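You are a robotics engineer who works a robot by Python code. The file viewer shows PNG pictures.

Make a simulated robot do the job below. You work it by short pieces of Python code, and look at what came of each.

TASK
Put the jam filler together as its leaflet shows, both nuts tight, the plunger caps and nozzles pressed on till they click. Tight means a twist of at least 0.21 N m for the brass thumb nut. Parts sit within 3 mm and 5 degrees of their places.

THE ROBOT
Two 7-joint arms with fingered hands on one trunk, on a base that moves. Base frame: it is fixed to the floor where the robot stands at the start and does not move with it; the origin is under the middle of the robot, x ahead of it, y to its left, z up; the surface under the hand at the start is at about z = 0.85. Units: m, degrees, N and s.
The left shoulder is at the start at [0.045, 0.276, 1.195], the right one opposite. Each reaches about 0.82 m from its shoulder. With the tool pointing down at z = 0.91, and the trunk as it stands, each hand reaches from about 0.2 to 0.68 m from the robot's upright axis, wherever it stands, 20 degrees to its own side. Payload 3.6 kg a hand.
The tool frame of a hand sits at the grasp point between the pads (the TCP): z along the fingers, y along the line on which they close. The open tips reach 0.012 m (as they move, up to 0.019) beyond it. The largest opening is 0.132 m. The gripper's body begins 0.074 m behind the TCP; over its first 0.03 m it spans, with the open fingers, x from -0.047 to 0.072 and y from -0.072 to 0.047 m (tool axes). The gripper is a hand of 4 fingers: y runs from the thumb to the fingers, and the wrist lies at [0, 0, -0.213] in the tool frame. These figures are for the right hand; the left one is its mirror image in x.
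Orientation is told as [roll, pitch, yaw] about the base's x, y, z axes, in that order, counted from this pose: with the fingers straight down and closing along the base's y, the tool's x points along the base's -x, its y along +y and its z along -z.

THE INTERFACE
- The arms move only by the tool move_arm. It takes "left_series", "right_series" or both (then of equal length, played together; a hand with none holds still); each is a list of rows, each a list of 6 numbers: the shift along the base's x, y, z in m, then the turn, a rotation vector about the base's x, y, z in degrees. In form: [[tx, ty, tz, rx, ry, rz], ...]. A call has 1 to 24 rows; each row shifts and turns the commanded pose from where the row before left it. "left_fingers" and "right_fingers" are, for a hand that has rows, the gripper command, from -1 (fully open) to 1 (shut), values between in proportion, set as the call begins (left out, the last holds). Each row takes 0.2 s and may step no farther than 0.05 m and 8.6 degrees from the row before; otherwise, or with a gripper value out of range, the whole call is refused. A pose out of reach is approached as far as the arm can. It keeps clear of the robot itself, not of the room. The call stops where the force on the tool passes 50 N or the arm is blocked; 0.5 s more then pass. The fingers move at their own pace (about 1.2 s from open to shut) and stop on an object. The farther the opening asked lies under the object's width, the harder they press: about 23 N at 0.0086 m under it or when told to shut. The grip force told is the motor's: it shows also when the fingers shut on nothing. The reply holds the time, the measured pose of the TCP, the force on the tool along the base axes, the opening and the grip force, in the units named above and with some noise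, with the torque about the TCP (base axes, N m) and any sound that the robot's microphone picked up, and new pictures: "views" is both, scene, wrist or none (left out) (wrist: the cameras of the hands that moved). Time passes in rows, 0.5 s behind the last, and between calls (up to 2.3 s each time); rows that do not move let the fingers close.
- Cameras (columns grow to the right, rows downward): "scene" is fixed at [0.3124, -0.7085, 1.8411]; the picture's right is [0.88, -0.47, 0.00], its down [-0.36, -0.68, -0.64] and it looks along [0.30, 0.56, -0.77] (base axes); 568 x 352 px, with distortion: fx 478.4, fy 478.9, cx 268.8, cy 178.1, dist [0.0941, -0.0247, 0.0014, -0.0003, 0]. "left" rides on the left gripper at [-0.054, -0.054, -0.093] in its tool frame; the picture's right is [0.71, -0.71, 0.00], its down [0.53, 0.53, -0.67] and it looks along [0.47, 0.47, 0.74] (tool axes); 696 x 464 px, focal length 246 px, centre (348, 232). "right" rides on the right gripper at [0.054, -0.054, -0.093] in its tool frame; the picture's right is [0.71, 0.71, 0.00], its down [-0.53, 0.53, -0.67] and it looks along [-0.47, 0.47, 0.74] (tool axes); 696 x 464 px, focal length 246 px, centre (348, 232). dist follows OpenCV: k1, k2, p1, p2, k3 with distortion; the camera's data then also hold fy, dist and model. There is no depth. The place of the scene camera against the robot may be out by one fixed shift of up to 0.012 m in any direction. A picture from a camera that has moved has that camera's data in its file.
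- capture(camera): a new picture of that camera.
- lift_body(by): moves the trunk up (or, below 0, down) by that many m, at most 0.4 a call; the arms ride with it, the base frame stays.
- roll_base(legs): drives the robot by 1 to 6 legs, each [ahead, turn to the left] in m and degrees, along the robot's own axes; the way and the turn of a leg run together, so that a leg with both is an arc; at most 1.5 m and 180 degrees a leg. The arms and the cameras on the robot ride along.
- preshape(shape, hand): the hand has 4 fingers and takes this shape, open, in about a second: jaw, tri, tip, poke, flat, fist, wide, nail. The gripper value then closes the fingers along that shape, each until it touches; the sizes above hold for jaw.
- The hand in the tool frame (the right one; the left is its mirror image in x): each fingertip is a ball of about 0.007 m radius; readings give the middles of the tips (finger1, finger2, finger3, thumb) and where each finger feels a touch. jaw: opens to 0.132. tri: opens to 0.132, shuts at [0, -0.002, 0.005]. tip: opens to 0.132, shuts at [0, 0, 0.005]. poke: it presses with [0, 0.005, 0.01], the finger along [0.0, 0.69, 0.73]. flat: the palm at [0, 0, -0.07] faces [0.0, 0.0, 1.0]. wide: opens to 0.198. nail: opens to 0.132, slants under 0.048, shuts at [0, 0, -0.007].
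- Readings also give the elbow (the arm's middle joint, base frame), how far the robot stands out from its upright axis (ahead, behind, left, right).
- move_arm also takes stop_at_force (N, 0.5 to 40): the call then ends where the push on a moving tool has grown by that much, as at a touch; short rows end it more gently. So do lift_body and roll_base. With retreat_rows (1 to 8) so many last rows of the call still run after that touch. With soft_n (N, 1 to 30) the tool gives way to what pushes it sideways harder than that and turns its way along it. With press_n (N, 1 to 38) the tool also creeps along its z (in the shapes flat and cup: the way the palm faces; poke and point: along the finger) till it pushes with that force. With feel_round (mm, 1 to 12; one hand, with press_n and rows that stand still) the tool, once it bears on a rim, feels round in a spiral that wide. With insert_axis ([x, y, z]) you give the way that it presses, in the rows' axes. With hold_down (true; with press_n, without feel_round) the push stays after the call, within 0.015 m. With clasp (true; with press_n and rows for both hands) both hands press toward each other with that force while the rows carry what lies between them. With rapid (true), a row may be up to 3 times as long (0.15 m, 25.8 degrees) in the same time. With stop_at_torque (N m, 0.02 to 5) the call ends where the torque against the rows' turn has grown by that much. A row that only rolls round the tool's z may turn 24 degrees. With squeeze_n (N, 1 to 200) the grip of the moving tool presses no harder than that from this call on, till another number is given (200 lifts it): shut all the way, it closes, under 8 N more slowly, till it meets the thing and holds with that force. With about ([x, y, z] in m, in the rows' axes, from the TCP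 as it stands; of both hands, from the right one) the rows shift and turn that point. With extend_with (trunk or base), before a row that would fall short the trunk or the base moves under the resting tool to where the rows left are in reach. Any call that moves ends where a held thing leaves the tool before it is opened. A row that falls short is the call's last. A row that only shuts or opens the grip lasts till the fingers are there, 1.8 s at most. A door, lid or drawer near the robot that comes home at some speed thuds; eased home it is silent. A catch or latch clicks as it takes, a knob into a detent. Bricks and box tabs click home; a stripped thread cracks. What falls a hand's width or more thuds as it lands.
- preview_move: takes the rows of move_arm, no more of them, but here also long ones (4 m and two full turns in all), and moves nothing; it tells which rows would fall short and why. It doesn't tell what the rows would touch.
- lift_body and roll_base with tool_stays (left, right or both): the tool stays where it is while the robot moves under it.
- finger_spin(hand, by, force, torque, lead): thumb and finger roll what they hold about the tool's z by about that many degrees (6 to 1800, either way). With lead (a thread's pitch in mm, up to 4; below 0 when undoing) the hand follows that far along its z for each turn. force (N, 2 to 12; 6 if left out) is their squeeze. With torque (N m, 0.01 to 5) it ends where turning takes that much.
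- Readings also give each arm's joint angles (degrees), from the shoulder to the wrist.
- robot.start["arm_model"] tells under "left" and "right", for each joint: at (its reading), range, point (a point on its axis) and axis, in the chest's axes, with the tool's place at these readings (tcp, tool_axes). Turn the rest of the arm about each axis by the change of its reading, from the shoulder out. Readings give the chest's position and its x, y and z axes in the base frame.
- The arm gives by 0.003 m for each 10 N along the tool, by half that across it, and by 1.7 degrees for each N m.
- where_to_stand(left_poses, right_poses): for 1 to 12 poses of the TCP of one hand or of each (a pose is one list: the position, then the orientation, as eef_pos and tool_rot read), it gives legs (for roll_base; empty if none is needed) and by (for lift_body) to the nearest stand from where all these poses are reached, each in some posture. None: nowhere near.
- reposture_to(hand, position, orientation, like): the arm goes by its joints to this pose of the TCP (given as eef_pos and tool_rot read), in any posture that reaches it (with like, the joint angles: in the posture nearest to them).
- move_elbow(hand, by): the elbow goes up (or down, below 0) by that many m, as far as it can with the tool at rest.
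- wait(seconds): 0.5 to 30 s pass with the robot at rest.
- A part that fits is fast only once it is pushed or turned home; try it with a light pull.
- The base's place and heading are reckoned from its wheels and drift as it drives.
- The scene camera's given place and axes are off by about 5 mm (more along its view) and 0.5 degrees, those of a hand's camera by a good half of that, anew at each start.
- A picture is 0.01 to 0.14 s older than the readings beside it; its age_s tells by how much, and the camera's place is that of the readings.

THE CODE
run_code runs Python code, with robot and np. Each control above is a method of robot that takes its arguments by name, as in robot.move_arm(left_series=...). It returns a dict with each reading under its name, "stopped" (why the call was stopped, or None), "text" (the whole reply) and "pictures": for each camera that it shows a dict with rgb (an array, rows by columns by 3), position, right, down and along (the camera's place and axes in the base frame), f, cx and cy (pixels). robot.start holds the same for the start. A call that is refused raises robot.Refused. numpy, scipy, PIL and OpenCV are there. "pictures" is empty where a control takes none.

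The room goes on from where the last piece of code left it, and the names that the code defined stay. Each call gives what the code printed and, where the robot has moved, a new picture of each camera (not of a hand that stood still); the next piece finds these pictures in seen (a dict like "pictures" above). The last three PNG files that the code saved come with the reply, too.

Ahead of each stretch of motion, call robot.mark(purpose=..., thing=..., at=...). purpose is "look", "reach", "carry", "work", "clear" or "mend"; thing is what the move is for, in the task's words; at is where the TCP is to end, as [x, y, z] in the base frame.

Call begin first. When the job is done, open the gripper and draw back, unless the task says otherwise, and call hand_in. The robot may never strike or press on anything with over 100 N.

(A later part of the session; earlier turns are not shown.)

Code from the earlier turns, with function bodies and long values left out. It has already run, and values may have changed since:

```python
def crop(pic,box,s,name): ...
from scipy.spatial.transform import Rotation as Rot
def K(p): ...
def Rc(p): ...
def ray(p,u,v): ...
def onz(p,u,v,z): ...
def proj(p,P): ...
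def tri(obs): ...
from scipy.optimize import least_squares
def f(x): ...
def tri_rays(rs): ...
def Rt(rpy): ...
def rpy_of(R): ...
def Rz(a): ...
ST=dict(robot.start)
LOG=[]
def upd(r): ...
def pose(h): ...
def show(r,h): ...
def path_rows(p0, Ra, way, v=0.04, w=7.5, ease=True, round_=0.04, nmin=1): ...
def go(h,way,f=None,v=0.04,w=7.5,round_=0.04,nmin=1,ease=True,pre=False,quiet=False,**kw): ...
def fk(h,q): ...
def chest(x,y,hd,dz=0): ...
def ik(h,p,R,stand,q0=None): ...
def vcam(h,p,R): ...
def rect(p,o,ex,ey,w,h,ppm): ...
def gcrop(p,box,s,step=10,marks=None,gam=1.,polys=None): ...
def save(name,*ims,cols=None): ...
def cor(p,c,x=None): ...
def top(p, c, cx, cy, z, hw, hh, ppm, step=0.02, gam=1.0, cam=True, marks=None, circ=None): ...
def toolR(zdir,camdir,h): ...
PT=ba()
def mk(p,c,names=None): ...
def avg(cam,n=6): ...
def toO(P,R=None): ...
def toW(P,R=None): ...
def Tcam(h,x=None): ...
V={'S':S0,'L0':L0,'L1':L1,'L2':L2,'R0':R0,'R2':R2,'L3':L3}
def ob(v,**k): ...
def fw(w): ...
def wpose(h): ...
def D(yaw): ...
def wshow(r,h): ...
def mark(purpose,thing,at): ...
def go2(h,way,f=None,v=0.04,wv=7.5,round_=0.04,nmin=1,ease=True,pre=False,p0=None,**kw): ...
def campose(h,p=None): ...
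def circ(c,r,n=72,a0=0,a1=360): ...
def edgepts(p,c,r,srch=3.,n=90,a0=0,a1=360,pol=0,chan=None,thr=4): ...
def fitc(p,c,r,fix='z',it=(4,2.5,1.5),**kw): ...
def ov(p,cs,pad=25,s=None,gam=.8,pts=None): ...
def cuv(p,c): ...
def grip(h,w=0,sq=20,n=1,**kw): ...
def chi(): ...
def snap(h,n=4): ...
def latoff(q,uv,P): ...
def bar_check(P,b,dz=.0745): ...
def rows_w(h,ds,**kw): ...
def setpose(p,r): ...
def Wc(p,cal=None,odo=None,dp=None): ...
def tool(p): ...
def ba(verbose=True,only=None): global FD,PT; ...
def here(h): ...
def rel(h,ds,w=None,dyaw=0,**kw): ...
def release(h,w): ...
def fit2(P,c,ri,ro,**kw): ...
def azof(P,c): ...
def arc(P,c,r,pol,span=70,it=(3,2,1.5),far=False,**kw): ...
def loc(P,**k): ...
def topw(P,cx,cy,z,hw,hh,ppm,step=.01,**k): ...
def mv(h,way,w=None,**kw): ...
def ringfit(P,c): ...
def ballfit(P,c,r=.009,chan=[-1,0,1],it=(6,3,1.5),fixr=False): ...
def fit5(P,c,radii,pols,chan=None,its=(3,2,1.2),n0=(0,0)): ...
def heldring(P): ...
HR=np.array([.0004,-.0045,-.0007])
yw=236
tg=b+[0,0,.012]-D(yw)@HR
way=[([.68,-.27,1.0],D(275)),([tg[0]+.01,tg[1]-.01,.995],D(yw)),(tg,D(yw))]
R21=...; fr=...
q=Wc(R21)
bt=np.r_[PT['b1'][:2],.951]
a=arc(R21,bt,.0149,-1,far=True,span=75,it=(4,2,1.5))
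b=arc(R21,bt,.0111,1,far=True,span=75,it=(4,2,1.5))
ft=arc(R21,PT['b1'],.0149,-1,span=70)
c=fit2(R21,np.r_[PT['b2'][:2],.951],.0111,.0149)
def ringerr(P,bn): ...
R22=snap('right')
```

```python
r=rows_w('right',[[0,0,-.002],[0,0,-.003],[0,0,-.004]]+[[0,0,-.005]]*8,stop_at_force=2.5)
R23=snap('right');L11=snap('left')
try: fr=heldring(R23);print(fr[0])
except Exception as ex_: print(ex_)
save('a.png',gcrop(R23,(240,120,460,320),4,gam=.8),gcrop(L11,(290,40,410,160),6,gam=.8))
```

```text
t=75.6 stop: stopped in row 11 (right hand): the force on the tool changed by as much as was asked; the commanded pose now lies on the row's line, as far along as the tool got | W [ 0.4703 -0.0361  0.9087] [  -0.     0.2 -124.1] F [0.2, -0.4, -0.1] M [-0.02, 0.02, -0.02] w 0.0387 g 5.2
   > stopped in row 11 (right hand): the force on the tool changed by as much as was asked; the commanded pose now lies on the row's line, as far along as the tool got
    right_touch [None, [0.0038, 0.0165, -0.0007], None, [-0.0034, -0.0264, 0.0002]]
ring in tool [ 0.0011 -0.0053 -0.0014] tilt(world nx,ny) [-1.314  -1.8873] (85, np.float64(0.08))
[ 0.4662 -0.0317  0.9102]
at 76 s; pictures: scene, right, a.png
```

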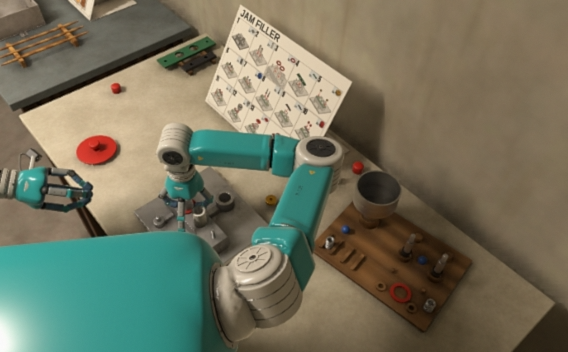

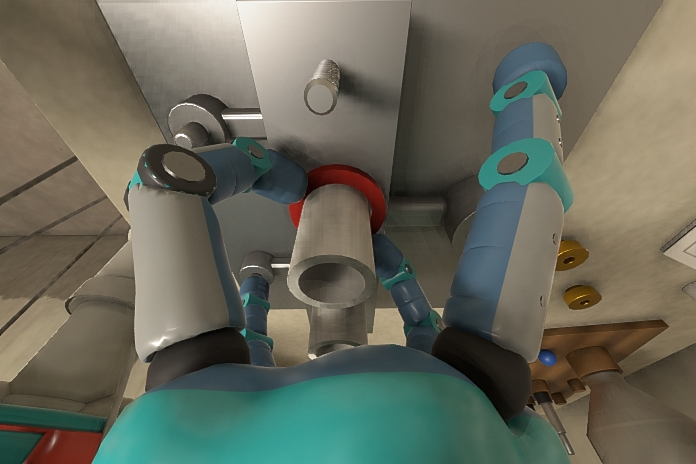

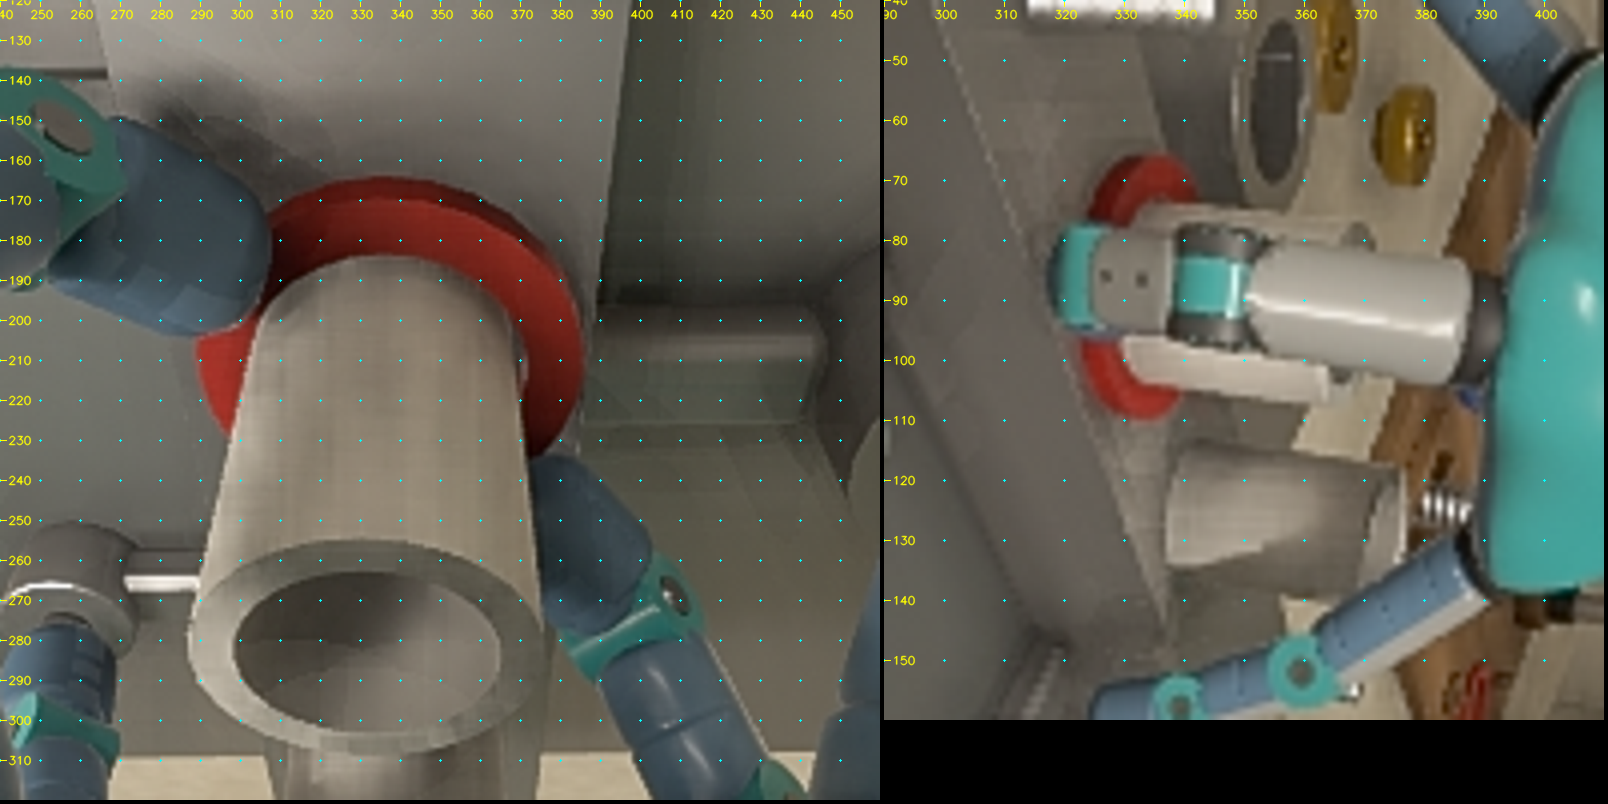

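```python
T=Tcam('right')
def onplane(uv,ax,val):
    o,d=ray(T,*uv);return o+d*(val-o[ax])/d[ax]
for nm,uv in dict(nailPIP=(170,162),nailDIP=(250.5,152),jaw56PIP=(199,171),jaw56DIP=(272,163),jaw26PIP=(236,185),jaw26DIP=(301.5,185),openPIP=(183,166),openDIP=(188.6,101.3)).items():
    print(nm,onplane(uv,0,.0068 if 'DIP' in nm else .009))
print('idle',onplane((541,158),1,-.008),onplane((577,63),1,-.0068))
print(PT['ring2'],PT['pl2'],PT['pl1'])
```

```text
nailPIP [ 0.009  -0.0604 -0.0411]
nailDIP [ 0.0068 -0.0486 -0.014 ]
jaw56PIP [ 0.009  -0.0554 -0.0384]
jaw56DIP [ 0.0068 -0.0413 -0.0112]
jaw26PIP [ 0.009  -0.0473 -0.0352]
jaw26DIP [ 0.0068 -0.0285 -0.0109]
openPIP [ 0.009  -0.0583 -0.0399]
openDIP [ 0.0068 -0.0692 -0.0122]
idle [ 0.0646 -0.008  -0.0447] [ 0.0837 -0.0068 -0.023 ]
[ 0.7959 -0.4346  0.8641] [ 0.8857 -0.4357  0.9508] [ 0.8583 -0.3668  0.9548]
at 76 s; pictures: none, as the robot has not moved
```

```python
p0=toW(here('right')[0]);b=PT['ring2'];yw=268
way=[(p0+[0,0,.085],D(236)),([.65,-.27,1.0],D(255)),([b[0]-.015,b[1]+.005,.99],D(yw)),([b[0],b[1],.94],D(yw)),([b[0],b[1],.882],D(yw))]
if mv('right',way,pre=True):
    mark('clear','sealing ring',p0+[0,0,.085]);r=release('right',.053);print(r['right_fingertips'])
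    mark('reach','sealing ring',[b[0],b[1],.863])
    r=mv('right',way,round_=.03)
    R24=snap('right');c=ringfit(R24,PT['ring2']);t,Rr=tool(R24);print(c,t,Rr.T@(c[1]-t))
```

```text
18 rows; every row is in reach
t=77.1 stop: None | W [ 0.4702 -0.0361  0.9085] [  -0.1    0.2 -124.1] F [0.0, -0.8, 0.3] M [0.02, 0.0, 0.01] w 0.0535 g 0.0
[[0.0925, -0.0003, -0.0054], [0.0001, 0.0335, -0.0044], [-0.0951, -0.0003, -0.0097], [-0.0003, -0.0356, -0.0044]]
t=81.1 stop: None | W [ 0.792 -0.436  0.882] [  0.1   0.3 -92.1] F [0.2, -0.1, 0.6] M [0.03, 0.0, 0.02] w 0.0527 g 0.0
(array([ 0.795 , -0.4347,  0.8641]), array([ 0.7953, -0.435 ,  0.8635]), (np.float64(0.02204), np.float64(0.01546), 80, 90, 0.05, 0.05)) [ 0.7923 -0.4354  0.8826] [0.0004 0.003  0.0191]
at 81 s; pictures: scene, right
```

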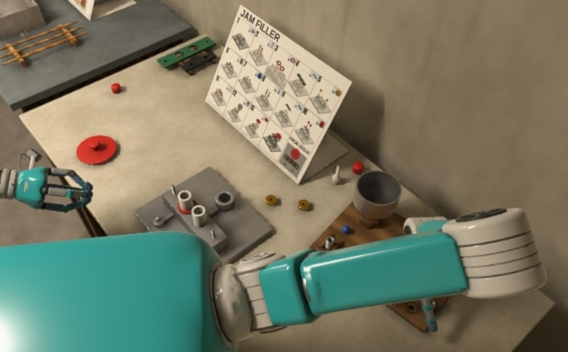

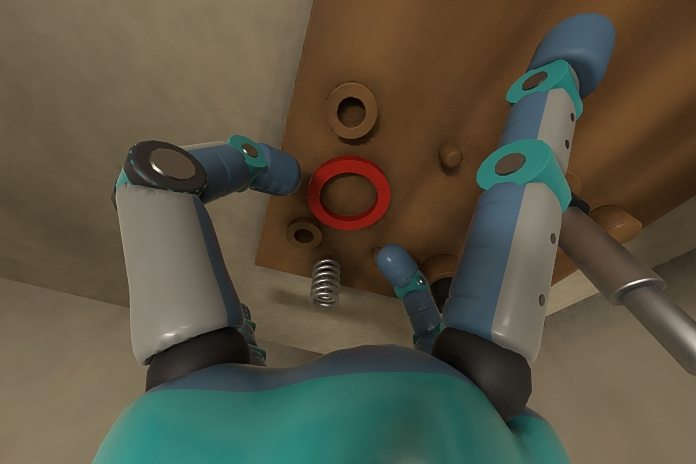

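```python
print(r['right_fingertips'])
d=c[1]-t;d[:2]*=.8
r=rows_w('right',[[d[0],d[1],-.008],[0,0,-.008]])
R25=snap('right');c=ringfit(R25,PT['ring2']);t,Rr=tool(R25);e=Rr.T@(c[1]-t);print(e)
d=c[1]-t
r=rows_w('right',[[d[0],d[1],-.002],[0,0,0],[0,0,0],[0,0,0]],press_n=3);print(r['right_fingertips'],r.get('right_mean force'))
```

```text
[[0.0899, 0.0009, -0.0047], [0.0001, 0.0335, -0.0044], [-0.0964, -0.0006, -0.0093], [0.0001, -0.0336, -0.004]]
t=81.8 stop: None | W [ 0.7959 -0.436   0.8658] [  0.    0.3 -92.1] F [0.0, -0.2, -0.6] M [-0.01, 0.0, 0.0] w 0.0527 g 0.1
[ 0.0009 -0.0004  0.0029]
t=82.9 stop: None | W [ 0.7937 -0.433   0.8643] [  0.    0.3 -92.2] F [-0.9, -0.3, 4.5] M [0.01, 0.12, -0.02] w 0.0524 g 0.0
    right_touch [None, [-0.0017, 0.0313, 0.0029], None, [-0.0005, -0.0313, 0.0036]]
[[0.0899, 0.0009, -0.0047], [0.0001, 0.0332, -0.0049], [-0.0964, -0.0006, -0.0093], [0.0, -0.0331, -0.0049]] [-0.27, -0.01, 1.63]
at 83 s; pictures: scene, right
```

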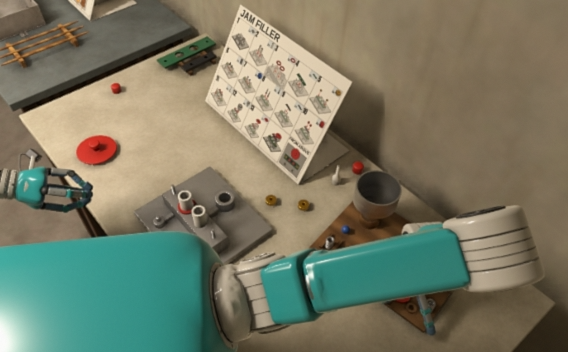

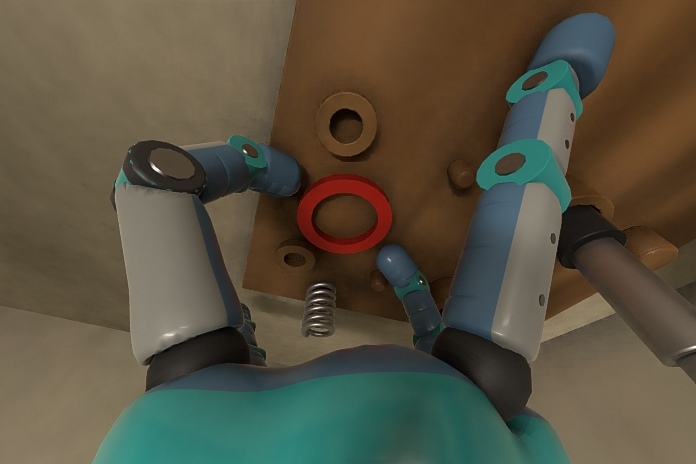

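```python
r=rows_w('right',[[0,0,0]]*2,press_n=3,w=0,squeeze_n=5);print(r['right_fingertips'])
mark('carry','sealing ring',[PT['b2'][0],PT['b2'][1],.91])
r=rows_w('right',[[0,0,.004],[0,0,.008],[0,0,.008]]);print(r['right_fingertips'])
R26=snap('right');t,Rr=tool(R26)
yy=(r['right_fingertips'][1][1]+r['right_fingertips'][3][1])/2;HR=np.array([0,yy,-.001]);fr=heldring(R26);HR=Rr.T@(fr[0]-t)
save('a.png',gcrop(R26,(240,120,460,300),4,gam=.8))
```

```text
t=83.8 stop: None | W [ 0.795  -0.4349  0.8619] [  0.1   0.3 -92.1] F [0.4, -0.1, 1.2] M [0.0, 0.02, 0.02] w 0.0419 g 3.7
    right_touch [None, [0.0007, 0.0196, -0.0031], None, [0.0001, -0.024, -0.0031]]
[[0.0926, 0.0, -0.0074], [-0.0005, 0.025, -0.0061], [-0.0964, -0.0006, -0.0093], [-0.0001, -0.0285, -0.0061]]
t=84.9 stop: None | W [ 0.7958 -0.4332  0.882 ] [  0.1   0.2 -92.1] F [-0.4, 0.6, -0.2] M [0.0, -0.02, 0.02] w 0.0408 g 4.9
    right_touch [None, [0.0016, 0.0178, -0.0014], None, [0.0002, -0.0259, -0.0006]]
[[0.0854, -0.0001, 0.0003], [0.0002, 0.0225, -0.0071], [-0.0814, -0.0002, 0.0], [-0.0007, -0.0295, -0.0069]]
ring in tool [ 0.0009 -0.0029 -0.0011] tilt(world nx,ny) [-0.9226 -0.4004] (114, np.float64(0.05))
at 85 s; pictures: scene, right, a.png
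```

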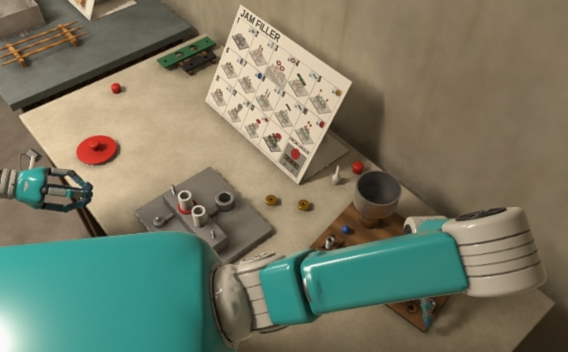

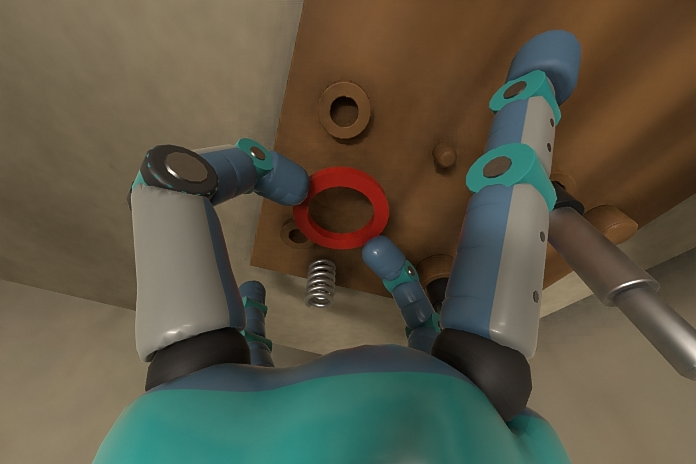

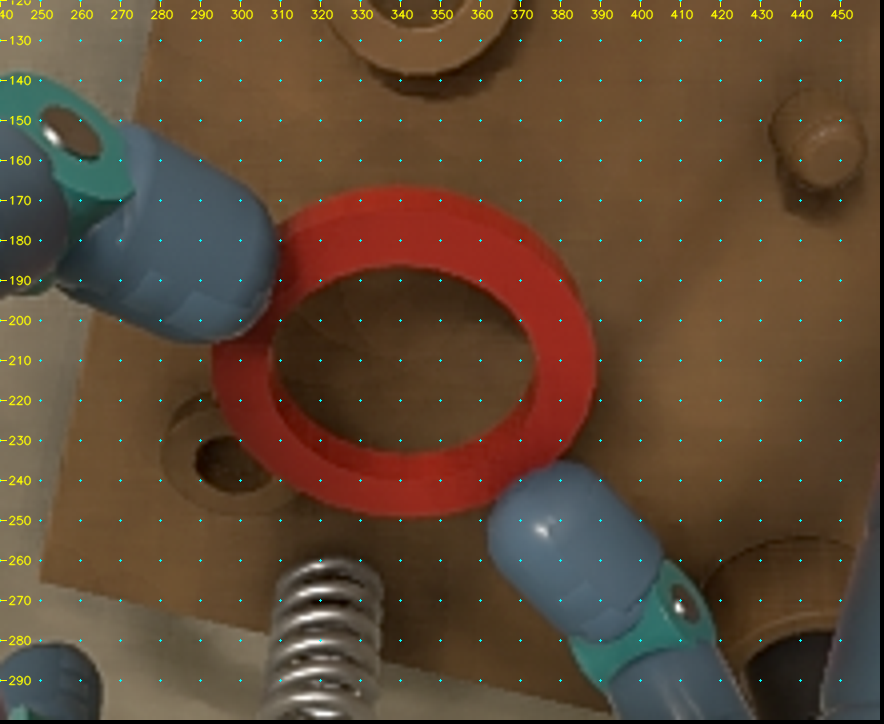

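```python
yw=236;p0=toW(here('right')[0])
b=np.r_[PT['b2'][:2],.951];tg=b+[0,0,.011]-D(yw)@HR;print(tg)
way=[(p0+[-.003,0,.07],D(268)),([.75,-.39,1.0],D(263)),([tg[0]+.015,tg[1]-.015,.995],D(yw)),(tg,D(yw))]
if mv('right',way,pre=True,v=.035):
    r=mv('right',way,v=.035,round_=.03)
    R27=snap('right');e=ringerr(R27,'b2')
    save('a.png',gcrop(R27,(240,120,460,300),4,gam=.8))
```

```text
[ 0.4772 -0.0895  0.9609]
18 rows; every row is in reach
t=89.0 stop: None | W [ 0.5203 -0.1387  0.996 ] [  -0.1   -0.1 -120.8] F [-0.5, -0.5, -0.8] M [0.03, 0.0, -0.01] w 0.0411 g 5.4
   > right hand out of reach, approached as far as the arm can: row 16 (row 16: joint 1, 2 at its end (1 is at the shoulder); short by 0.032 m and 2.0 degrees)
    right_touch [None, [0.0037, 0.0187, -0.0011], None, [-0.0004, -0.0257, -0.0009]]
ring in tool [ 0.0009 -0.0033 -0.0007] tilt(world nx,ny) [-2.328   1.4765] (133, np.float64(0.1))
rim [ 0.4758 -0.087   0.951 ] [ 0.4758 -0.087   0.951 ] foot [ 0.476  -0.088   0.9066] ring [ 0.5182 -0.136   0.9971] err [ 42.4444 -48.9658  46.0588]
at 89 s; pictures: scene, right, a.png
```

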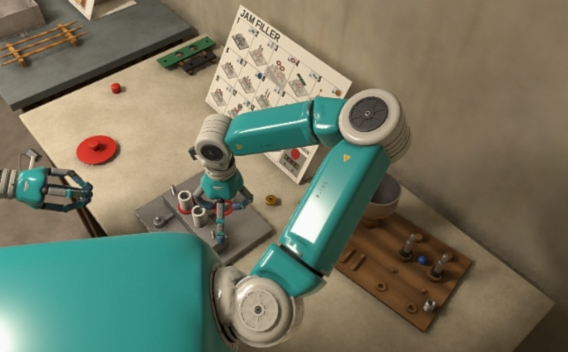

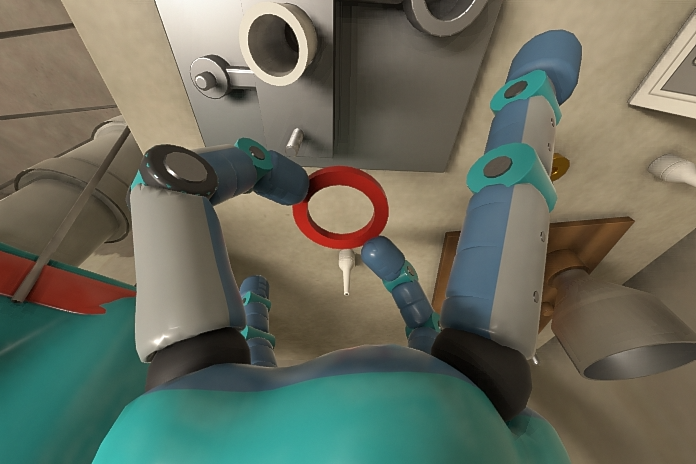

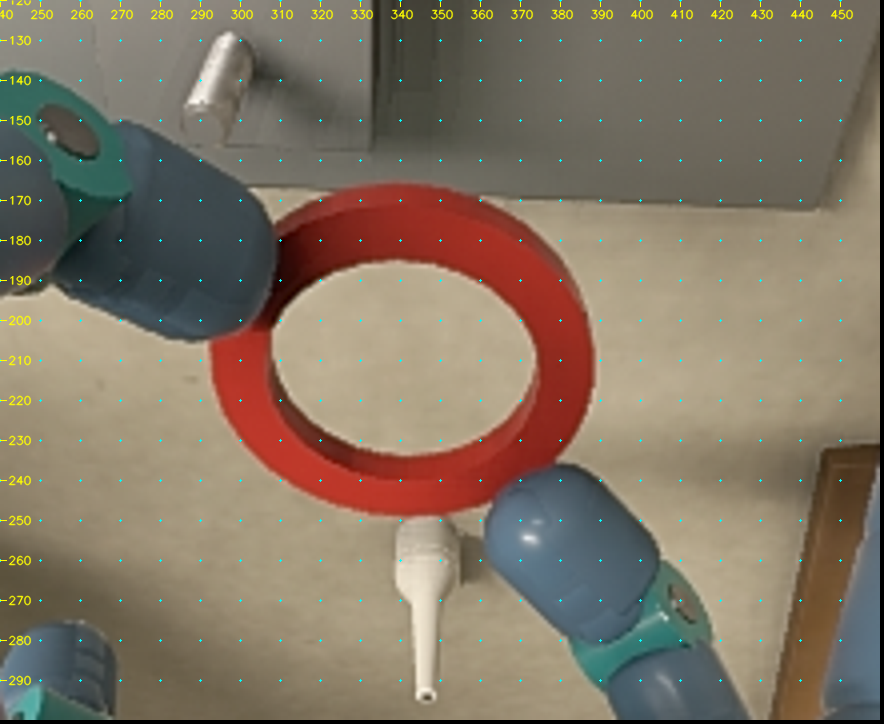

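```python
print(r['right_joint angles'],r['right_elbow'],r['chest position'])
way=[([tg[0]+.008,tg[1]-.008,.99],D(yw)),(tg,D(yw))]
mv('right',way,pre=True,v=.03)
st=(ST['robot x, y, heading'][0],ST['robot x, y, heading'][1],ST['robot x, y, heading'][2],ST['chest position'][2]-1.173)
print(ik('right',*toO(tg,D(yw)),st,ST['right_joint angles']))
for x in LOG[-14:]: print(x['clock'],x['right_joint angles'],x['right_elbow'])
```

```text
[-66.1, 146.7, 73.4, 126.3, -72.4, 66.2, -9.4] [0.7214, -0.3191, 1.3173] [0.2078, -0.3501, 1.1675]
4 rows; right hand would fall short: row 1, 2, 3, 4 (row 1: joint 1, 2 at its end (1 is at the shoulder); short by 0.013 m and 1.0 degrees; another posture of the arm reaches the last pose; with extend_with the robot looks for a place from which the rows are in reach)
(array([-63.    , 144.    ,  64.1636, 130.1005, -77.4627,  46.7448,  -5.9853]), np.float64(61.20579607365537))
62.8 [38.7, 118.4, -82.8, 121.1, -84.8, 41.8, -119.9] [0.748, -0.5362, 1.2888]
65.3 [38.7, 118.4, -82.9, 121.2, -84.9, 41.7, -119.8] [0.748, -0.5362, 1.2888]
66.2 [39.3, 120.0, -81.9, 122.1, -83.4, 43.0, -120.6] [0.7408, -0.536, 1.3]
68.1 [46.0, 134.7, -72.0, 126.4, -67.6, 58.1, -129.7] [0.6892, -0.5734, 1.3458]
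71.7 [73.5, 44.2, -61.9, 112.6, -95.2, 97.0, 3.1] [0.7095, -0.1946, 1.1449]
72.6 [72.9, 44.2, -62.3, 112.4, -95.9, 96.5, 2.7] [0.7053, -0.1948, 1.14]
75.6 [68.7, 43.0, -65.8, 111.3, -101.7, 92.7, 1.5] [0.7055, -0.2014, 1.118]
77.1 [68.7, 43.0, -65.8, 111.4, -101.7, 92.6, 1.5] [0.7055, -0.2014, 1.118]
81.1 [38.0, 129.5, -91.5, 124.2, -77.6, 34.4, -113.2] [0.7116, -0.5616, 1.3329]
81.8 [36.9, 126.7, -92.4, 122.6, -79.3, 32.3, -112.0] [0.7215, -0.5564, 1.3205]
82.9 [36.5, 125.9, -92.4, 122.4, -80.1, 31.9, -111.1] [0.7275, -0.5529, 1.3202]
83.8 [36.4, 125.9, -92.4, 122.4, -80.3, 31.7, -110.9] [0.7254, -0.5532, 1.3163]
84.9 [37.5, 129.0, -90.9, 123.7, -77.2, 34.5, -113.4] [0.7115, -0.5595, 1.3323]
89.0 [-66.1, 146.7, 73.4, 126.3, -72.4, 66.2, -9.4] [0.7214, -0.3191, 1.3173]
at 89 s; pictures: scene
```

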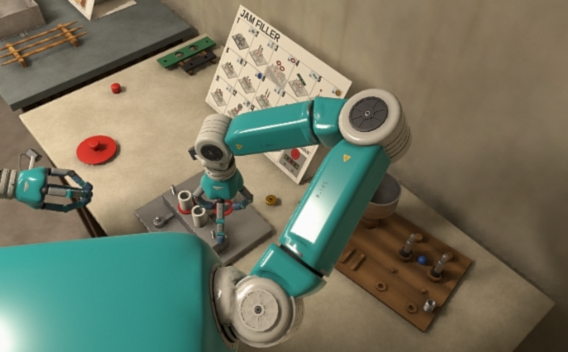

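```python
qa=np.array(ST['right_joint angles'])
def stand_now(): return (*ST['robot x, y, heading'],ST['chest position'][2]-1.173)
def fkw(h,q):
    c,C=chest(*stand_now());p,R,js=fk(h,q);return toW(c+C@p,C@R),toW(c+C@js[3][0]),toW(c+C@js[5][0])
for like in([75,52,-62,124,-92,97,8],[95,55,-85,124,-80,80,8]):
    end=np.r_[tg[:2]+[.005,-.005],1.02]
    qb,e=ik('right',*toO(end,D(yw)),stand_now(),like);print(np.round(qb),e)
    for s in np.linspace(0,1,9):
        (p,R),el,wr=fkw('right',qa+(qb-qa)*s);print('  %.2f'%s,p,np.round(rpy_of(R)),'elbow',np.round(el,2),'wrist',np.round(wr,2))
```

```text
[ 77.  55. -58. 126. -84.  98.   9.] 2.6395154939912893e-05
  0.00 [ 0.5194 -0.1358  0.9992] [  -0.    0. -121.] elbow [ 0.71 -0.33  1.32] wrist [ 0.52 -0.14  1.21]
  0.12 [ 0.6174 -0.1461  1.0426] [   3.    9. -135.] elbow [ 0.71 -0.4   1.35] wrist [ 0.58 -0.16  1.25]
  0.25 [ 0.6827 -0.1733  1.0703] [  -0.   13. -149.] elbow [ 0.73 -0.47  1.33] wrist [ 0.64 -0.2   1.28]
  0.38 [ 0.7124 -0.1942  1.0695] [  -6.   11. -160.] elbow [ 0.74 -0.51  1.29] wrist [ 0.68 -0.23  1.28]
  0.50 [ 0.7069 -0.1913  1.0487] [ -11.    4. -163.] elbow [ 0.76 -0.52  1.23] wrist [ 0.7  -0.23  1.26]
  0.62 [ 0.6695 -0.1647  1.0263] [ -13.   -3. -160.] elbow [ 0.77 -0.48  1.18] wrist [ 0.7  -0.21  1.23]
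  0.75 [ 0.6085 -0.1297  1.0151] [ -13.   -6. -150.] elbow [ 0.78 -0.41  1.15] wrist [ 0.65 -0.16  1.22]
  0.88 [ 0.5395 -0.1042  1.0151] [  -9.   -6. -137.] elbow [ 0.77 -0.32  1.15] wrist [ 0.58 -0.12  1.22]
  1.00 [ 0.4822 -0.0945  1.02  ] [   0.    0. -124.] elbow [ 0.73 -0.24  1.19] wrist [ 0.48 -0.09  1.23]
[ 97.  61. -82. 126. -77.  80.   6.] 2.2194276316924316e-05
  0.00 [ 0.5194 -0.1358  0.9992] [  -0.    0. -121.] elbow [ 0.71 -0.33  1.32] wrist [ 0.52 -0.14  1.21]
  0.12 [ 0.6158 -0.1436  1.0418] [   3.    9. -135.] elbow [ 0.71 -0.4   1.35] wrist [ 0.58 -0.16  1.25]
  0.25 [ 0.6786 -0.1659  1.0696] [  -3.   13. -149.] elbow [ 0.72 -0.47  1.34] wrist [ 0.64 -0.2   1.28]
  0.38 [ 0.7034 -0.1792  1.0691] [ -10.   10. -159.] elbow [ 0.74 -0.51  1.3 ] wrist [ 0.68 -0.23  1.28]
  0.50 [ 0.6903 -0.1676  1.0509] [ -16.    2. -161.] elbow [ 0.76 -0.51  1.25] wrist [ 0.7  -0.23  1.26]
  0.62 [ 0.6437 -0.1368  1.0333] [ -19.   -4. -156.] elbow [ 0.78 -0.47  1.21] wrist [ 0.69 -0.19  1.23]
  0.75 [ 0.5771 -0.1069  1.0251] [ -19.   -8. -146.] elbow [ 0.78 -0.4   1.19] wrist [ 0.64 -0.15  1.23]
  0.88 [ 0.5144 -0.0935  1.0219] [ -12.   -6. -134.] elbow [ 0.76 -0.32  1.22] wrist [ 0.56 -0.11  1.23]
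  1.00 [ 0.4822 -0.0945  1.02  ] [   0.    0. -124.] elbow [ 0.72 -0.25  1.28] wrist [ 0.48 -0.09  1.23]
at 89 s; pictures: none, as the robot has not moved
```

```python
end=np.r_[tg[:2]+[.003,-.003],1.015];pe,Re=toO(end,D(yw))
qb,e=ik('right',pe,Re,stand_now(),[82,56,-66,125,-84,92,8]);print(qb)
mark('mend','sealing ring',end)
try:
    r=upd(robot.reposture_to(hand='right',position=pe.tolist(),orientation=rpy_of(Re).tolist(),like=qb.tolist()));wshow(r,'right');print(r['right_joint angles'],r['right_elbow'])
    R28=snap('right');e=ringerr(R28,'b2')
except robot.Refused as x: print('refused',x)
```

```text
[ 82.538   57.0086 -65.1401 125.8398 -82.7629  92.3515   8.3286]
refused it found no way there; nothing moved
at 89 s; pictures: scene
```

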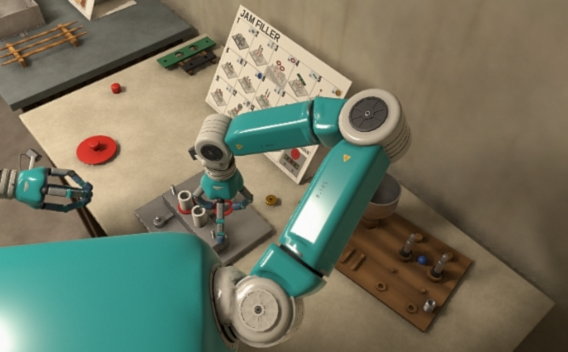

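```python
pa=fkw('right',qa)[0][0]
def segd(p,a,b):
    s=np.clip((p-a)@(b-a)/((b-a)@(b-a)),0,1);return np.linalg.norm(p-a-s*(b-a))
cands=[]
for end in([.52,-.10,1.02],[.55,-.11,1.02],[.58,-.13,1.02],[.61,-.16,1.02],[.64,-.19,1.03]):
    for like in([75,60,-58,124,-88,97,0],[95,65,-80,124,-80,80,0]):
        qb,e=ik('right',*toO(end,D(yw)),stand_now(),like)
        P=[fkw('right',qa+(qb-qa)*s)[0][0] for s in np.linspace(0,1,21)]
        dv=max(segd(p,pa,np.array(end)) for p in P);print(end,np.round(qb),round(dv,3),'far',np.max(P,0),'low',np.min(P,0)[2]);cands.append((end,qb,dv))
```

```text
[0.52, -0.1, 1.02] [ 75.  62. -56. 126. -83.  97.   2.] 0.216 far [ 0.7161 -0.1     1.0734] low 0.9992362249796275
[0.52, -0.1, 1.02] [ 94.  68. -81. 127. -78.  81.  -1.] 0.207 far [ 0.7082 -0.1     1.072 ] low 0.9992362249796275
[0.55, -0.11, 1.02] [ 72.  68. -55. 127. -83.  96.  -3.] 0.195 far [ 0.7168 -0.11    1.074 ] low 0.9992362249796275
[0.55, -0.11, 1.02] [ 93.  73. -81. 127. -78.  81.  -6.] 0.185 far [ 0.7111 -0.11    1.0717] low 0.9992362249796275
[0.58, -0.13, 1.02] [ 70.  75. -54. 129. -81.  94.  -9.] 0.16 far [ 0.7142 -0.13    1.0731] low 0.9992362249796275
[0.58, -0.13, 1.02] [ 92.  80. -82. 129. -77.  81. -11.] 0.155 far [ 0.7128 -0.13    1.0713] low 0.9992362249796275
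[0.61, -0.16, 1.02] [ 64.  84. -50. 132. -80.  93. -15.] 0.121 far [ 0.7099 -0.1358  1.0713] low 0.9992362249796275
[0.61, -0.16, 1.02] [ 91.  89. -82. 132. -77.  80. -17.] 0.122 far [ 0.7141 -0.1358  1.0704] low 0.9992362249796275
[0.64, -0.19, 1.03] [ 54.  93. -40. 133. -77.  92. -22.] 0.081 far [ 0.7059 -0.1358  1.0733] low 0.9992362249796275
[0.64, -0.19, 1.03] [ 91.  98. -83. 134. -75.  81. -25.] 0.094 far [ 0.719  -0.1358  1.0758] low 0.9992362249796275
at 89 s; pictures: none, as the robot has not moved
```

```python
end,qb,dv=cands[4];pe,Re=toO(end,D(yw))
mark('mend','sealing ring',end)
try:
    r=upd(robot.reposture_to(hand='right',position=pe.tolist(),orientation=rpy_of(Re).tolist(),like=qb.tolist()));wshow(r,'right');print(r['right_joint angles'],r['right_elbow'])
    R28=snap('right');fr=heldring(R28);t,Rr=tool(R28);HR=Rr.T@(fr[0]-t)
    tg=np.r_[PT['b2'][:2],.951+.011]-D(yw)@HR
    way=[([tg[0]+.008,tg[1]-.003,.99],D(yw)),(tg,D(yw))]
    if fr[2]>80 and mv('right',way,pre=True,v=.03):
        mark('carry','sealing ring',[tg[0],tg[1],.91])
        r=mv('right',way,v=.03,round_=.02)
        R28=snap('right');e=ringerr(R28,'b2')
except robot.Refused as x: print('refused',x)
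```

```text
refused it found no way there; nothing moved
at 89 s; pictures: scene
```

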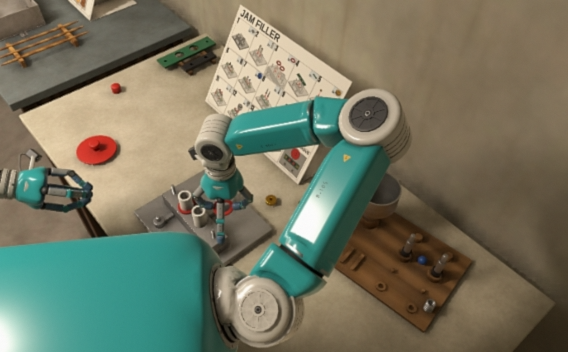

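```python
def prev(h,way,**k):
    ww=[(toO(p),None) if R is None else toO(p,R) for p,R in way];rows=path_rows(*here(h),ww,k.get('v',.045),8,True,k.get('round_',.03))
    t=robot.preview_move(**{h+'_series':rows[:24].tolist()})['text'];print(len(rows),'rows;',t.split('\n')[0]);return t.startswith('every')
for mid in([.60,-.17,1.0],[.66,-.19,1.0],[.70,-.20,1.0],[.72,-.16,.98],[.70,-.20,1.06],[.72,-.26,1.0],[.66,-.12,.97]):
    print(mid);prev('right',[(mid,D(yw)),([tg[0]+.008,tg[1]-.003,.99],D(yw)),(tg,D(yw))])
```

```text
[0.6, -0.17, 1.0]
6 rows; right hand would fall short: row 4, 5, 6 (row 4: joint 1, 2 at its end (1 is at the shoulder); short by 0.02 m and 0.0 degrees; another posture of the arm reaches the last pose; with extend_with the robot looks for a place from which the rows are in reach)
[0.66, -0.19, 1.0]
9 rows; right hand would fall short: row 7, 8, 9 (row 7: joint 1, 2 at its end (1 is at the shoulder); short by 0.025 m and 0.0 degrees; another posture of the arm reaches the last pose; with extend_with the robot looks for a place from which the rows are in reach)
[0.7, -0.2, 1.0]
11 rows; right hand would fall short: row 9, 10, 11 (row 9: joint 1, 2 at its end (1 is at the shoulder); short by 0.025 m and 0.0 degrees; another posture of the arm reaches the last pose; with extend_with the robot looks for a place from which the rows are in reach)
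[0.72, -0.16, 0.98]
11 rows; right hand would fall short: row 9, 10, 11 (row 9: joint 1, 2 at its end (1 is at the shoulder); short by 0.032 m and 0.0 degrees; another posture of the arm reaches the last pose; with extend_with the robot looks for a place from which the rows are in reach)
[0.7, -0.2, 1.06]
11 rows; right hand would fall short: row 9, 10, 11 (row 9: joint 1, 2 at its end (1 is at the shoulder); short by 0.02 m and 0.0 degrees; another posture of the arm reaches the last pose; with extend_with the robot looks for a place from which the rows are in reach)
[0.72, -0.26, 1.0]
13 rows; right hand would fall short: row 11, 12, 13 (row 11: joint 1, 2 at its end (1 is at the shoulder); short by 0.022 m and 0.0 degrees; another posture of the arm reaches the last pose; with extend_with the robot looks for a place from which the rows are in reach)
[0.66, -0.12, 0.97]
9 rows; right hand would fall short: row 6, 7, 8, 9 (row 6: joint 1, 2 at its end (1 is at the shoulder); short by 0.017 m and 0.0 degrees; another posture of the arm reaches the last pose; with extend_with the robot looks for a place from which the rows are in reach)
at 89 s; pictures: scene
```

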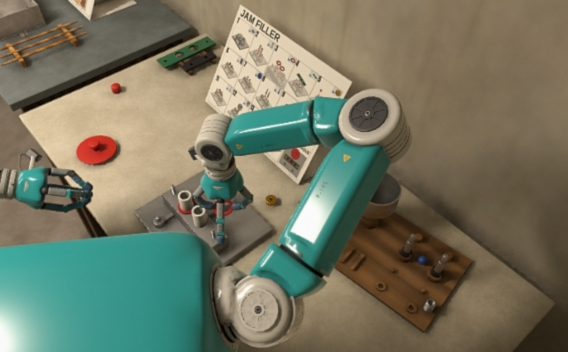

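```python
ok=False
for k in(6,8):
    end,qb,dv=cands[k];pe,Re=toO(end,D(yw))
    mark('mend','sealing ring',end)
    try:
        r=upd(robot.reposture_to(hand='right',position=pe.tolist(),orientation=rpy_of(Re).tolist(),like=qb.tolist()));wshow(r,'right');print(r['right_joint angles'],r['right_elbow']);ok=True;break
    except robot.Refused as x: print('refused',k,x)
```

```text
refused 6 it found no way there; nothing moved
refused 8 it found no way there; nothing moved
at 89 s; pictures: scene
```

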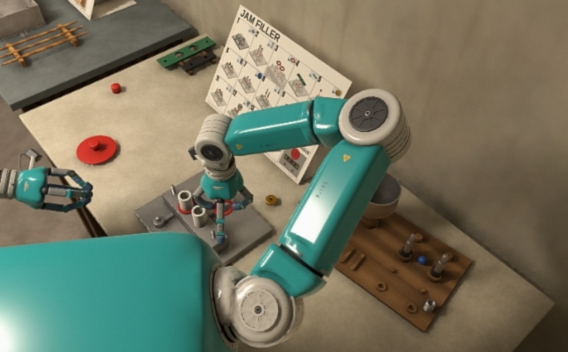

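```python
mid=np.array([.66,-.19,1.02])
mark('mend','sealing ring',mid)
r=mv('right',[(mid,D(yw))],v=.035);print(r['right_joint angles'],r['right_elbow'])
qa=np.array(r['right_joint angles']);pa=fkw('right',qa)[0][0]
cands=[]
for end in([tg[0]+.003,tg[1]-.003,1.015],[.55,-.11,1.02],[.61,-.16,1.02],[.66,-.19,1.02]):
    qb,e=ik('right',*toO(end,D(yw)),stand_now(),[72,65,-58,124,-88,95,0])
    P=[fkw('right',qa+(qb-qa)*s)[0] for s in np.linspace(0,1,21)];tilt=max(np.degrees(np.arccos(-R[2,2])) for p,R in P);P=[p for p,R in P]
    dv=max(segd(p,pa,np.array(end)) for p in P);print(end,np.round(qb),round(dv,3),'far',np.max(P,0),'low',np.min(P,0)[2],'tilt',tilt);cands.append((end,qb,dv))
```

```text
t=90.6 stop: None | W [ 0.662  -0.19    1.0196] [   0.2   -0.2 -124.2] F [-0.9, -0.9, 0.2] M [-0.01, 0.01, 0.01] w 0.0411 g 5.0
    right_touch [None, [0.0037, 0.0186, -0.0015], None, [0.0, -0.0263, -0.0015]]
[-46.2, 124.7, 47.4, 123.2, -68.2, 70.6, -34.9] [0.7483, -0.4413, 1.3226]
code66:9: RuntimeWarning: invalid value encountered in arccos
  P=[fkw('right',qa+(qb-qa)*s)[0] for s in np.linspace(0,1,21)];tilt=max(np.degrees(np.arccos(-R[2,2])) for p,R in P);P=[p for p,R in P]
[np.float64(0.48016925894000195), np.float64(-0.09250058674283991), 1.015] [ 77.  55. -59. 126. -85.  97.   9.] 0.054 far [ 0.7073 -0.0925  1.0345] low 0.9967972831714917 tilt nan
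[0.55, -0.11, 1.02] [ 73.  68. -56. 127. -83.  96.  -3.] 0.055 far [ 0.7076 -0.11    1.036 ] low 1.0058135776878874 tilt nan
[0.61, -0.16, 1.02] [ 67.  85. -54. 132. -79.  91. -15.] 0.053 far [ 0.7019 -0.16    1.0359] low 1.014542973144584 tilt nan
[0.66, -0.19, 1.02] [ 52.  95. -41. 130. -78.  89. -27.] 0.059 far [ 0.707  -0.1871  1.0372] low 1.019555311236587 tilt nan
at 91 s; pictures: scene, right
```

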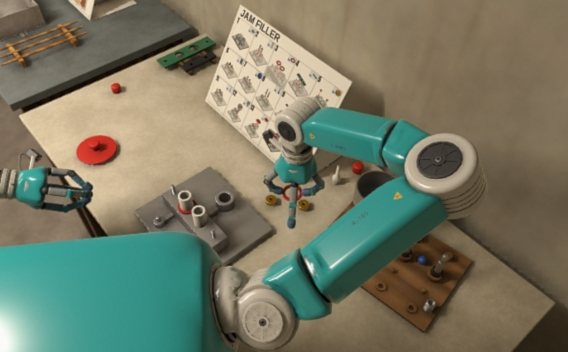

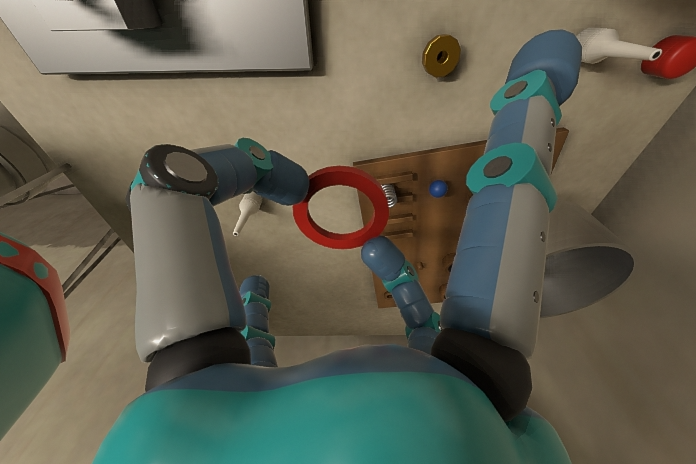

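```python
ok=False
for k in(0,1,2,3):
    end,qb,dv=cands[k];pe,Re=toO(end,D(yw))
    mark('mend','sealing ring',end)
    try:
        r=upd(robot.reposture_to(hand='right',position=pe.tolist(),orientation=rpy_of(Re).tolist(),like=qb.tolist()));wshow(r,'right');print(r['right_joint angles'],r['right_elbow']);ok=True;break
    except robot.Refused as x: print('refused',k,x)
if ok:
    R28=snap('right');fr=heldring(R28);t,Rr=tool(R28);HR=Rr.T@(fr[0]-t)
```

```text
refused 0 it found no way there; nothing moved
refused 1 it found no way there; nothing moved
refused 2 it found no way there; nothing moved
refused 3 it found no way there; nothing moved
at 91 s; pictures: scene
```

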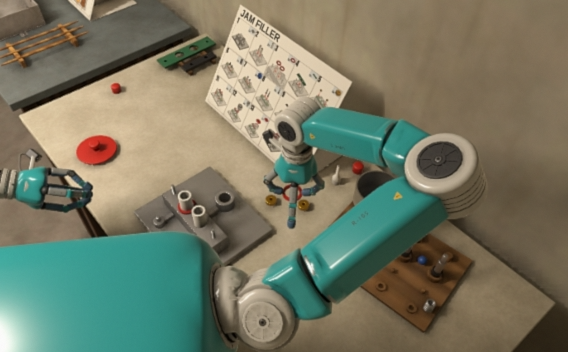

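```python
end=np.array([tg[0]+.005,tg[1]-.003,1.025]);pe,Re=toO(end,D(yw));print(pe,rpy_of(Re),ST['right_eef_pos'],ST['right_tool_rot'])
mark('mend','sealing ring',end)
try:
    r=upd(robot.reposture_to(hand='right',position=pe.tolist(),orientation=rpy_of(Re).tolist()));wshow(r,'right');print(r['right_joint angles'],r['right_elbow']);ok=True
except robot.Refused as x: print('refused',x)
```

```text
[ 0.4886 -0.0836  1.025 ] [   0.        0.     -122.5358] [0.6709, -0.1764, 1.0196] [0.2, -0.2, -122.7]
refused it found no way there; nothing moved
at 91 s; pictures: scene
```

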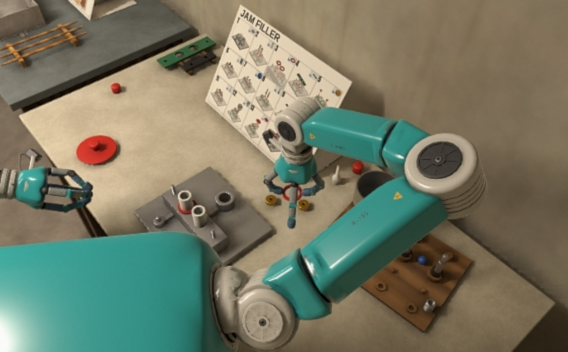

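```python
def ik_el(h,p,R,ez,q0):
    c,C=chest(*stand_now());p,R=toO(p,R);pl=C.T@(p-c);Rl=C.T@R
    def f(q):
        a,b,js=fk(h,q);return np.r_[(a-pl)*1000,Rot.from_matrix(b@Rl.T).as_rotvec(degrees=True)*3,((c+C@js[3][0])[2]-ez)*300,(q-q0)*.01]
    r=least_squares(f,q0);return r.x,np.linalg.norm(r.fun[:7])
for end in([.69,-.24,1.02],[.70,-.265,1.02],[.71,-.29,1.02]):
    q=qa.copy()
    for s in np.linspace(0,1,8)[1:]: q,e=ik_el('right',pa+(np.array(end)-pa)*s,D(yw),1.325,q)
    print(end,np.round(q))
    for ez in np.arange(1.315,1.21,-.01):
        q,e=ik_el('right',np.array(end),D(yw),ez,q);print('   ',round(ez,3),np.round(q),round(e,1))
```

```text
[0.69, -0.24, 1.02] [  7. 120.  -9. 131. -67.  69. -43.]
    1.315 [  9. 118. -10. 131. -69.  71. -42.] 0.0
    1.305 [ 13. 116. -12. 131. -70.  74. -41.] 0.0
    1.295 [ 21. 114. -19. 132. -71.  76. -40.] 0.0
    1.285 [ 47. 112. -44. 133. -73.  78. -40.] 0.1
    1.275 [ 129.  112. -129.  133.  -80.   80.  -39.] 0.4
    1.265 [ 161.  114. -160.  132.  -82.   83.  -39.] 0.0
    1.255 [ 169.  116. -167.  131.  -83.   85.  -38.] 0.0
    1.245 [ 173.  118. -170.  131.  -84.   87.  -38.] 0.0
    1.235 [ 175.  120. -171.  131.  -84.   89.  -38.] 0.0
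    1.225 [ 177.  122. -172.  131.  -85.   91.  -38.] 0.0
    1.215 [ 178.  123. -172.  131.  -86.   93.  -38.] 0.0
[0.7, -0.265, 1.02] [ 34. 122. -38. 134. -69.  69. -47.]
    1.315 [ 42. 120. -44. 134. -70.  71. -46.] 0.0
    1.305 [ 52. 119. -54. 135. -72.  74. -45.] 0.0
    1.295 [ 66. 118. -66. 135. -73.  76. -45.] 0.0
    1.285 [ 82. 117. -82. 136. -76.  78. -44.] 0.0
    1.275 [ 99. 117. -99. 136. -78.  80. -43.] 0.0
    1.265 [ 114.  118. -114.  135.  -80.   83.  -43.] 0.0
    1.255 [ 127.  119. -125.  135.  -81.   85.  -43.] 0.0
    1.245 [ 137.  120. -134.  134.  -82.   87.  -42.] 0.0
    1.235 [ 144.  122. -141.  134.  -83.   89.  -42.] 0.0
    1.225 [ 150.  123. -145.  134.  -84.   91.  -42.] 0.0
    1.215 [ 154.  125. -149.  133.  -85.   93.  -42.] 0.0
[0.71, -0.29, 1.02] [ 50. 126. -56. 136. -70.  69. -52.]
    1.315 [ 58. 125. -62. 136. -71.  72. -51.] 0.0
    1.305 [ 66. 124. -70. 136. -73.  74. -50.] 0.0
    1.295 [ 75. 123. -78. 136. -74.  76. -50.] 0.0
    1.285 [ 84. 123. -86. 136. -76.  78. -49.] 0.0
    1.275 [ 94. 123. -95. 136. -77.  80. -48.] 0.0
    1.265 [ 103.  123. -103.  136.  -79.   82.  -48.] 0.0
    1.255 [ 111.  124. -111.  136.  -80.   85.  -48.] 0.0
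    1.245 [ 119.  125. -117.  136.  -81.   87.  -47.] 0.0
    1.235 [ 126.  126. -123.  136.  -82.   89.  -47.] 0.0
    1.225 [ 132.  127. -128.  135.  -83.   91.  -47.] 0.0
    1.215 [ 137.  128. -132.  135.  -84.   93.  -47.] 0.0
at 91 s; pictures: none, as the robot has not moved
```

```python
mid=np.array([.702,-.27,1.02])
mark('mend','sealing ring',mid)
r=mv('right',[(mid,D(yw))],v=.03);print(r['right_joint angles'],r['right_elbow'])
r=upd(robot.move_elbow(hand='right',by=float(np.clip(1.282-r['right_elbow'][2],-.08,-.02))));wshow(r,'right');print(r['right_joint angles'],r['right_elbow'])
R28=snap('right');fr=heldring(R28);t,Rr=tool(R28);HR=Rr.T@(fr[0]-t)
tg=np.r_[PT['b2'][:2],.951+.011]-D(yw)@HR
way=[([.64,-.15,1.005],D(yw)),([tg[0]+.012,tg[1]-.003,.99],D(yw)),(tg,D(yw))]
prev('right',way,v=.035)
```

```text
t=91.9 stop: None | W [ 0.7035 -0.2691  1.0208] [  -0.2    0.  -123.9] F [0.6, 0.4, 0.5] M [0.0, 0.0, 0.03] w 0.0411 g 4.9
    right_touch [None, [0.0028, 0.0182, -0.0019], None, [0.0003, -0.0259, -0.0011]]
[-40.7, 100.9, 47.4, 129.3, -76.2, 86.9, -42.5] [0.7625, -0.5415, 1.24]
t=92.9 stop: None | W [ 0.7036 -0.269   1.0207] [  -0.2    0.  -123.9] F [-0.3, -0.6, 0.1] M [0.0, -0.03, 0.01] w 0.0411 g 4.7
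    right_touch [None, [0.0032, 0.0173, -0.0015], None, [-0.0001, -0.0261, -0.0018]]
[-28.2, 98.5, 37.4, 129.8, -76.9, 90.5, -41.5] [0.768, -0.5404, 1.2257]
ring in tool [ 0.0012 -0.0034 -0.0012] tilt(world nx,ny) [-2.5231  1.4427] (133, np.float64(0.1))
11 rows; every row is in reach
at 93 s; pictures: scene, right
```

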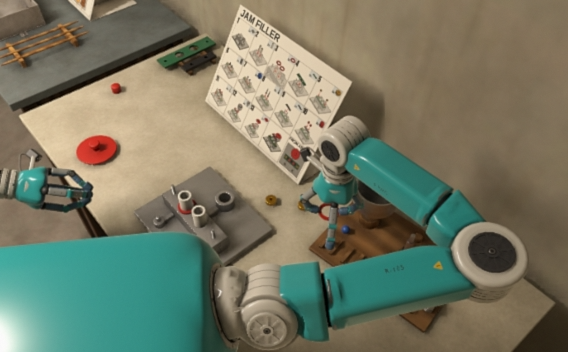

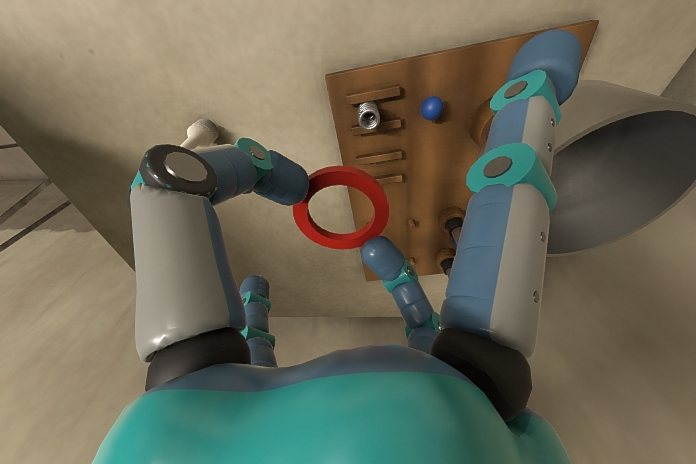

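```python
mark('carry','sealing ring',[tg[0],tg[1],.91])
r=mv('right',way,v=.033,round_=.04);print(r['right_joint angles'],r['right_elbow'])
R29=snap('right');e=ringerr(R29,'b2')
```

```text
t=96.3 stop: None | W [ 0.4733 -0.0899  0.9622] [   0.1    0.3 -124. ] F [0.9, 1.0, 0.6] M [0.01, 0.01, 0.06] w 0.0411 g 5.6
    right_touch [None, [0.0028, 0.0177, -0.0014], None, [-0.0003, -0.0258, -0.0007]]
[71.1, 50.4, -60.7, 125.3, -93.5, 97.0, 9.4] [0.7335, -0.2195, 1.1437]
ring in tool [ 0.0014 -0.0034 -0.0012] tilt(world nx,ny) [-2.3448  1.0463] (144, np.float64(0.06))
rim [ 0.4759 -0.0867  0.951 ] [ 0.4759 -0.0868  0.951 ] foot [ 0.4751 -0.087   0.9066] ring [ 0.4709 -0.0869  0.9638] err [-5.0019 -0.1724 12.8246]
at 96 s; pictures: scene, right
```

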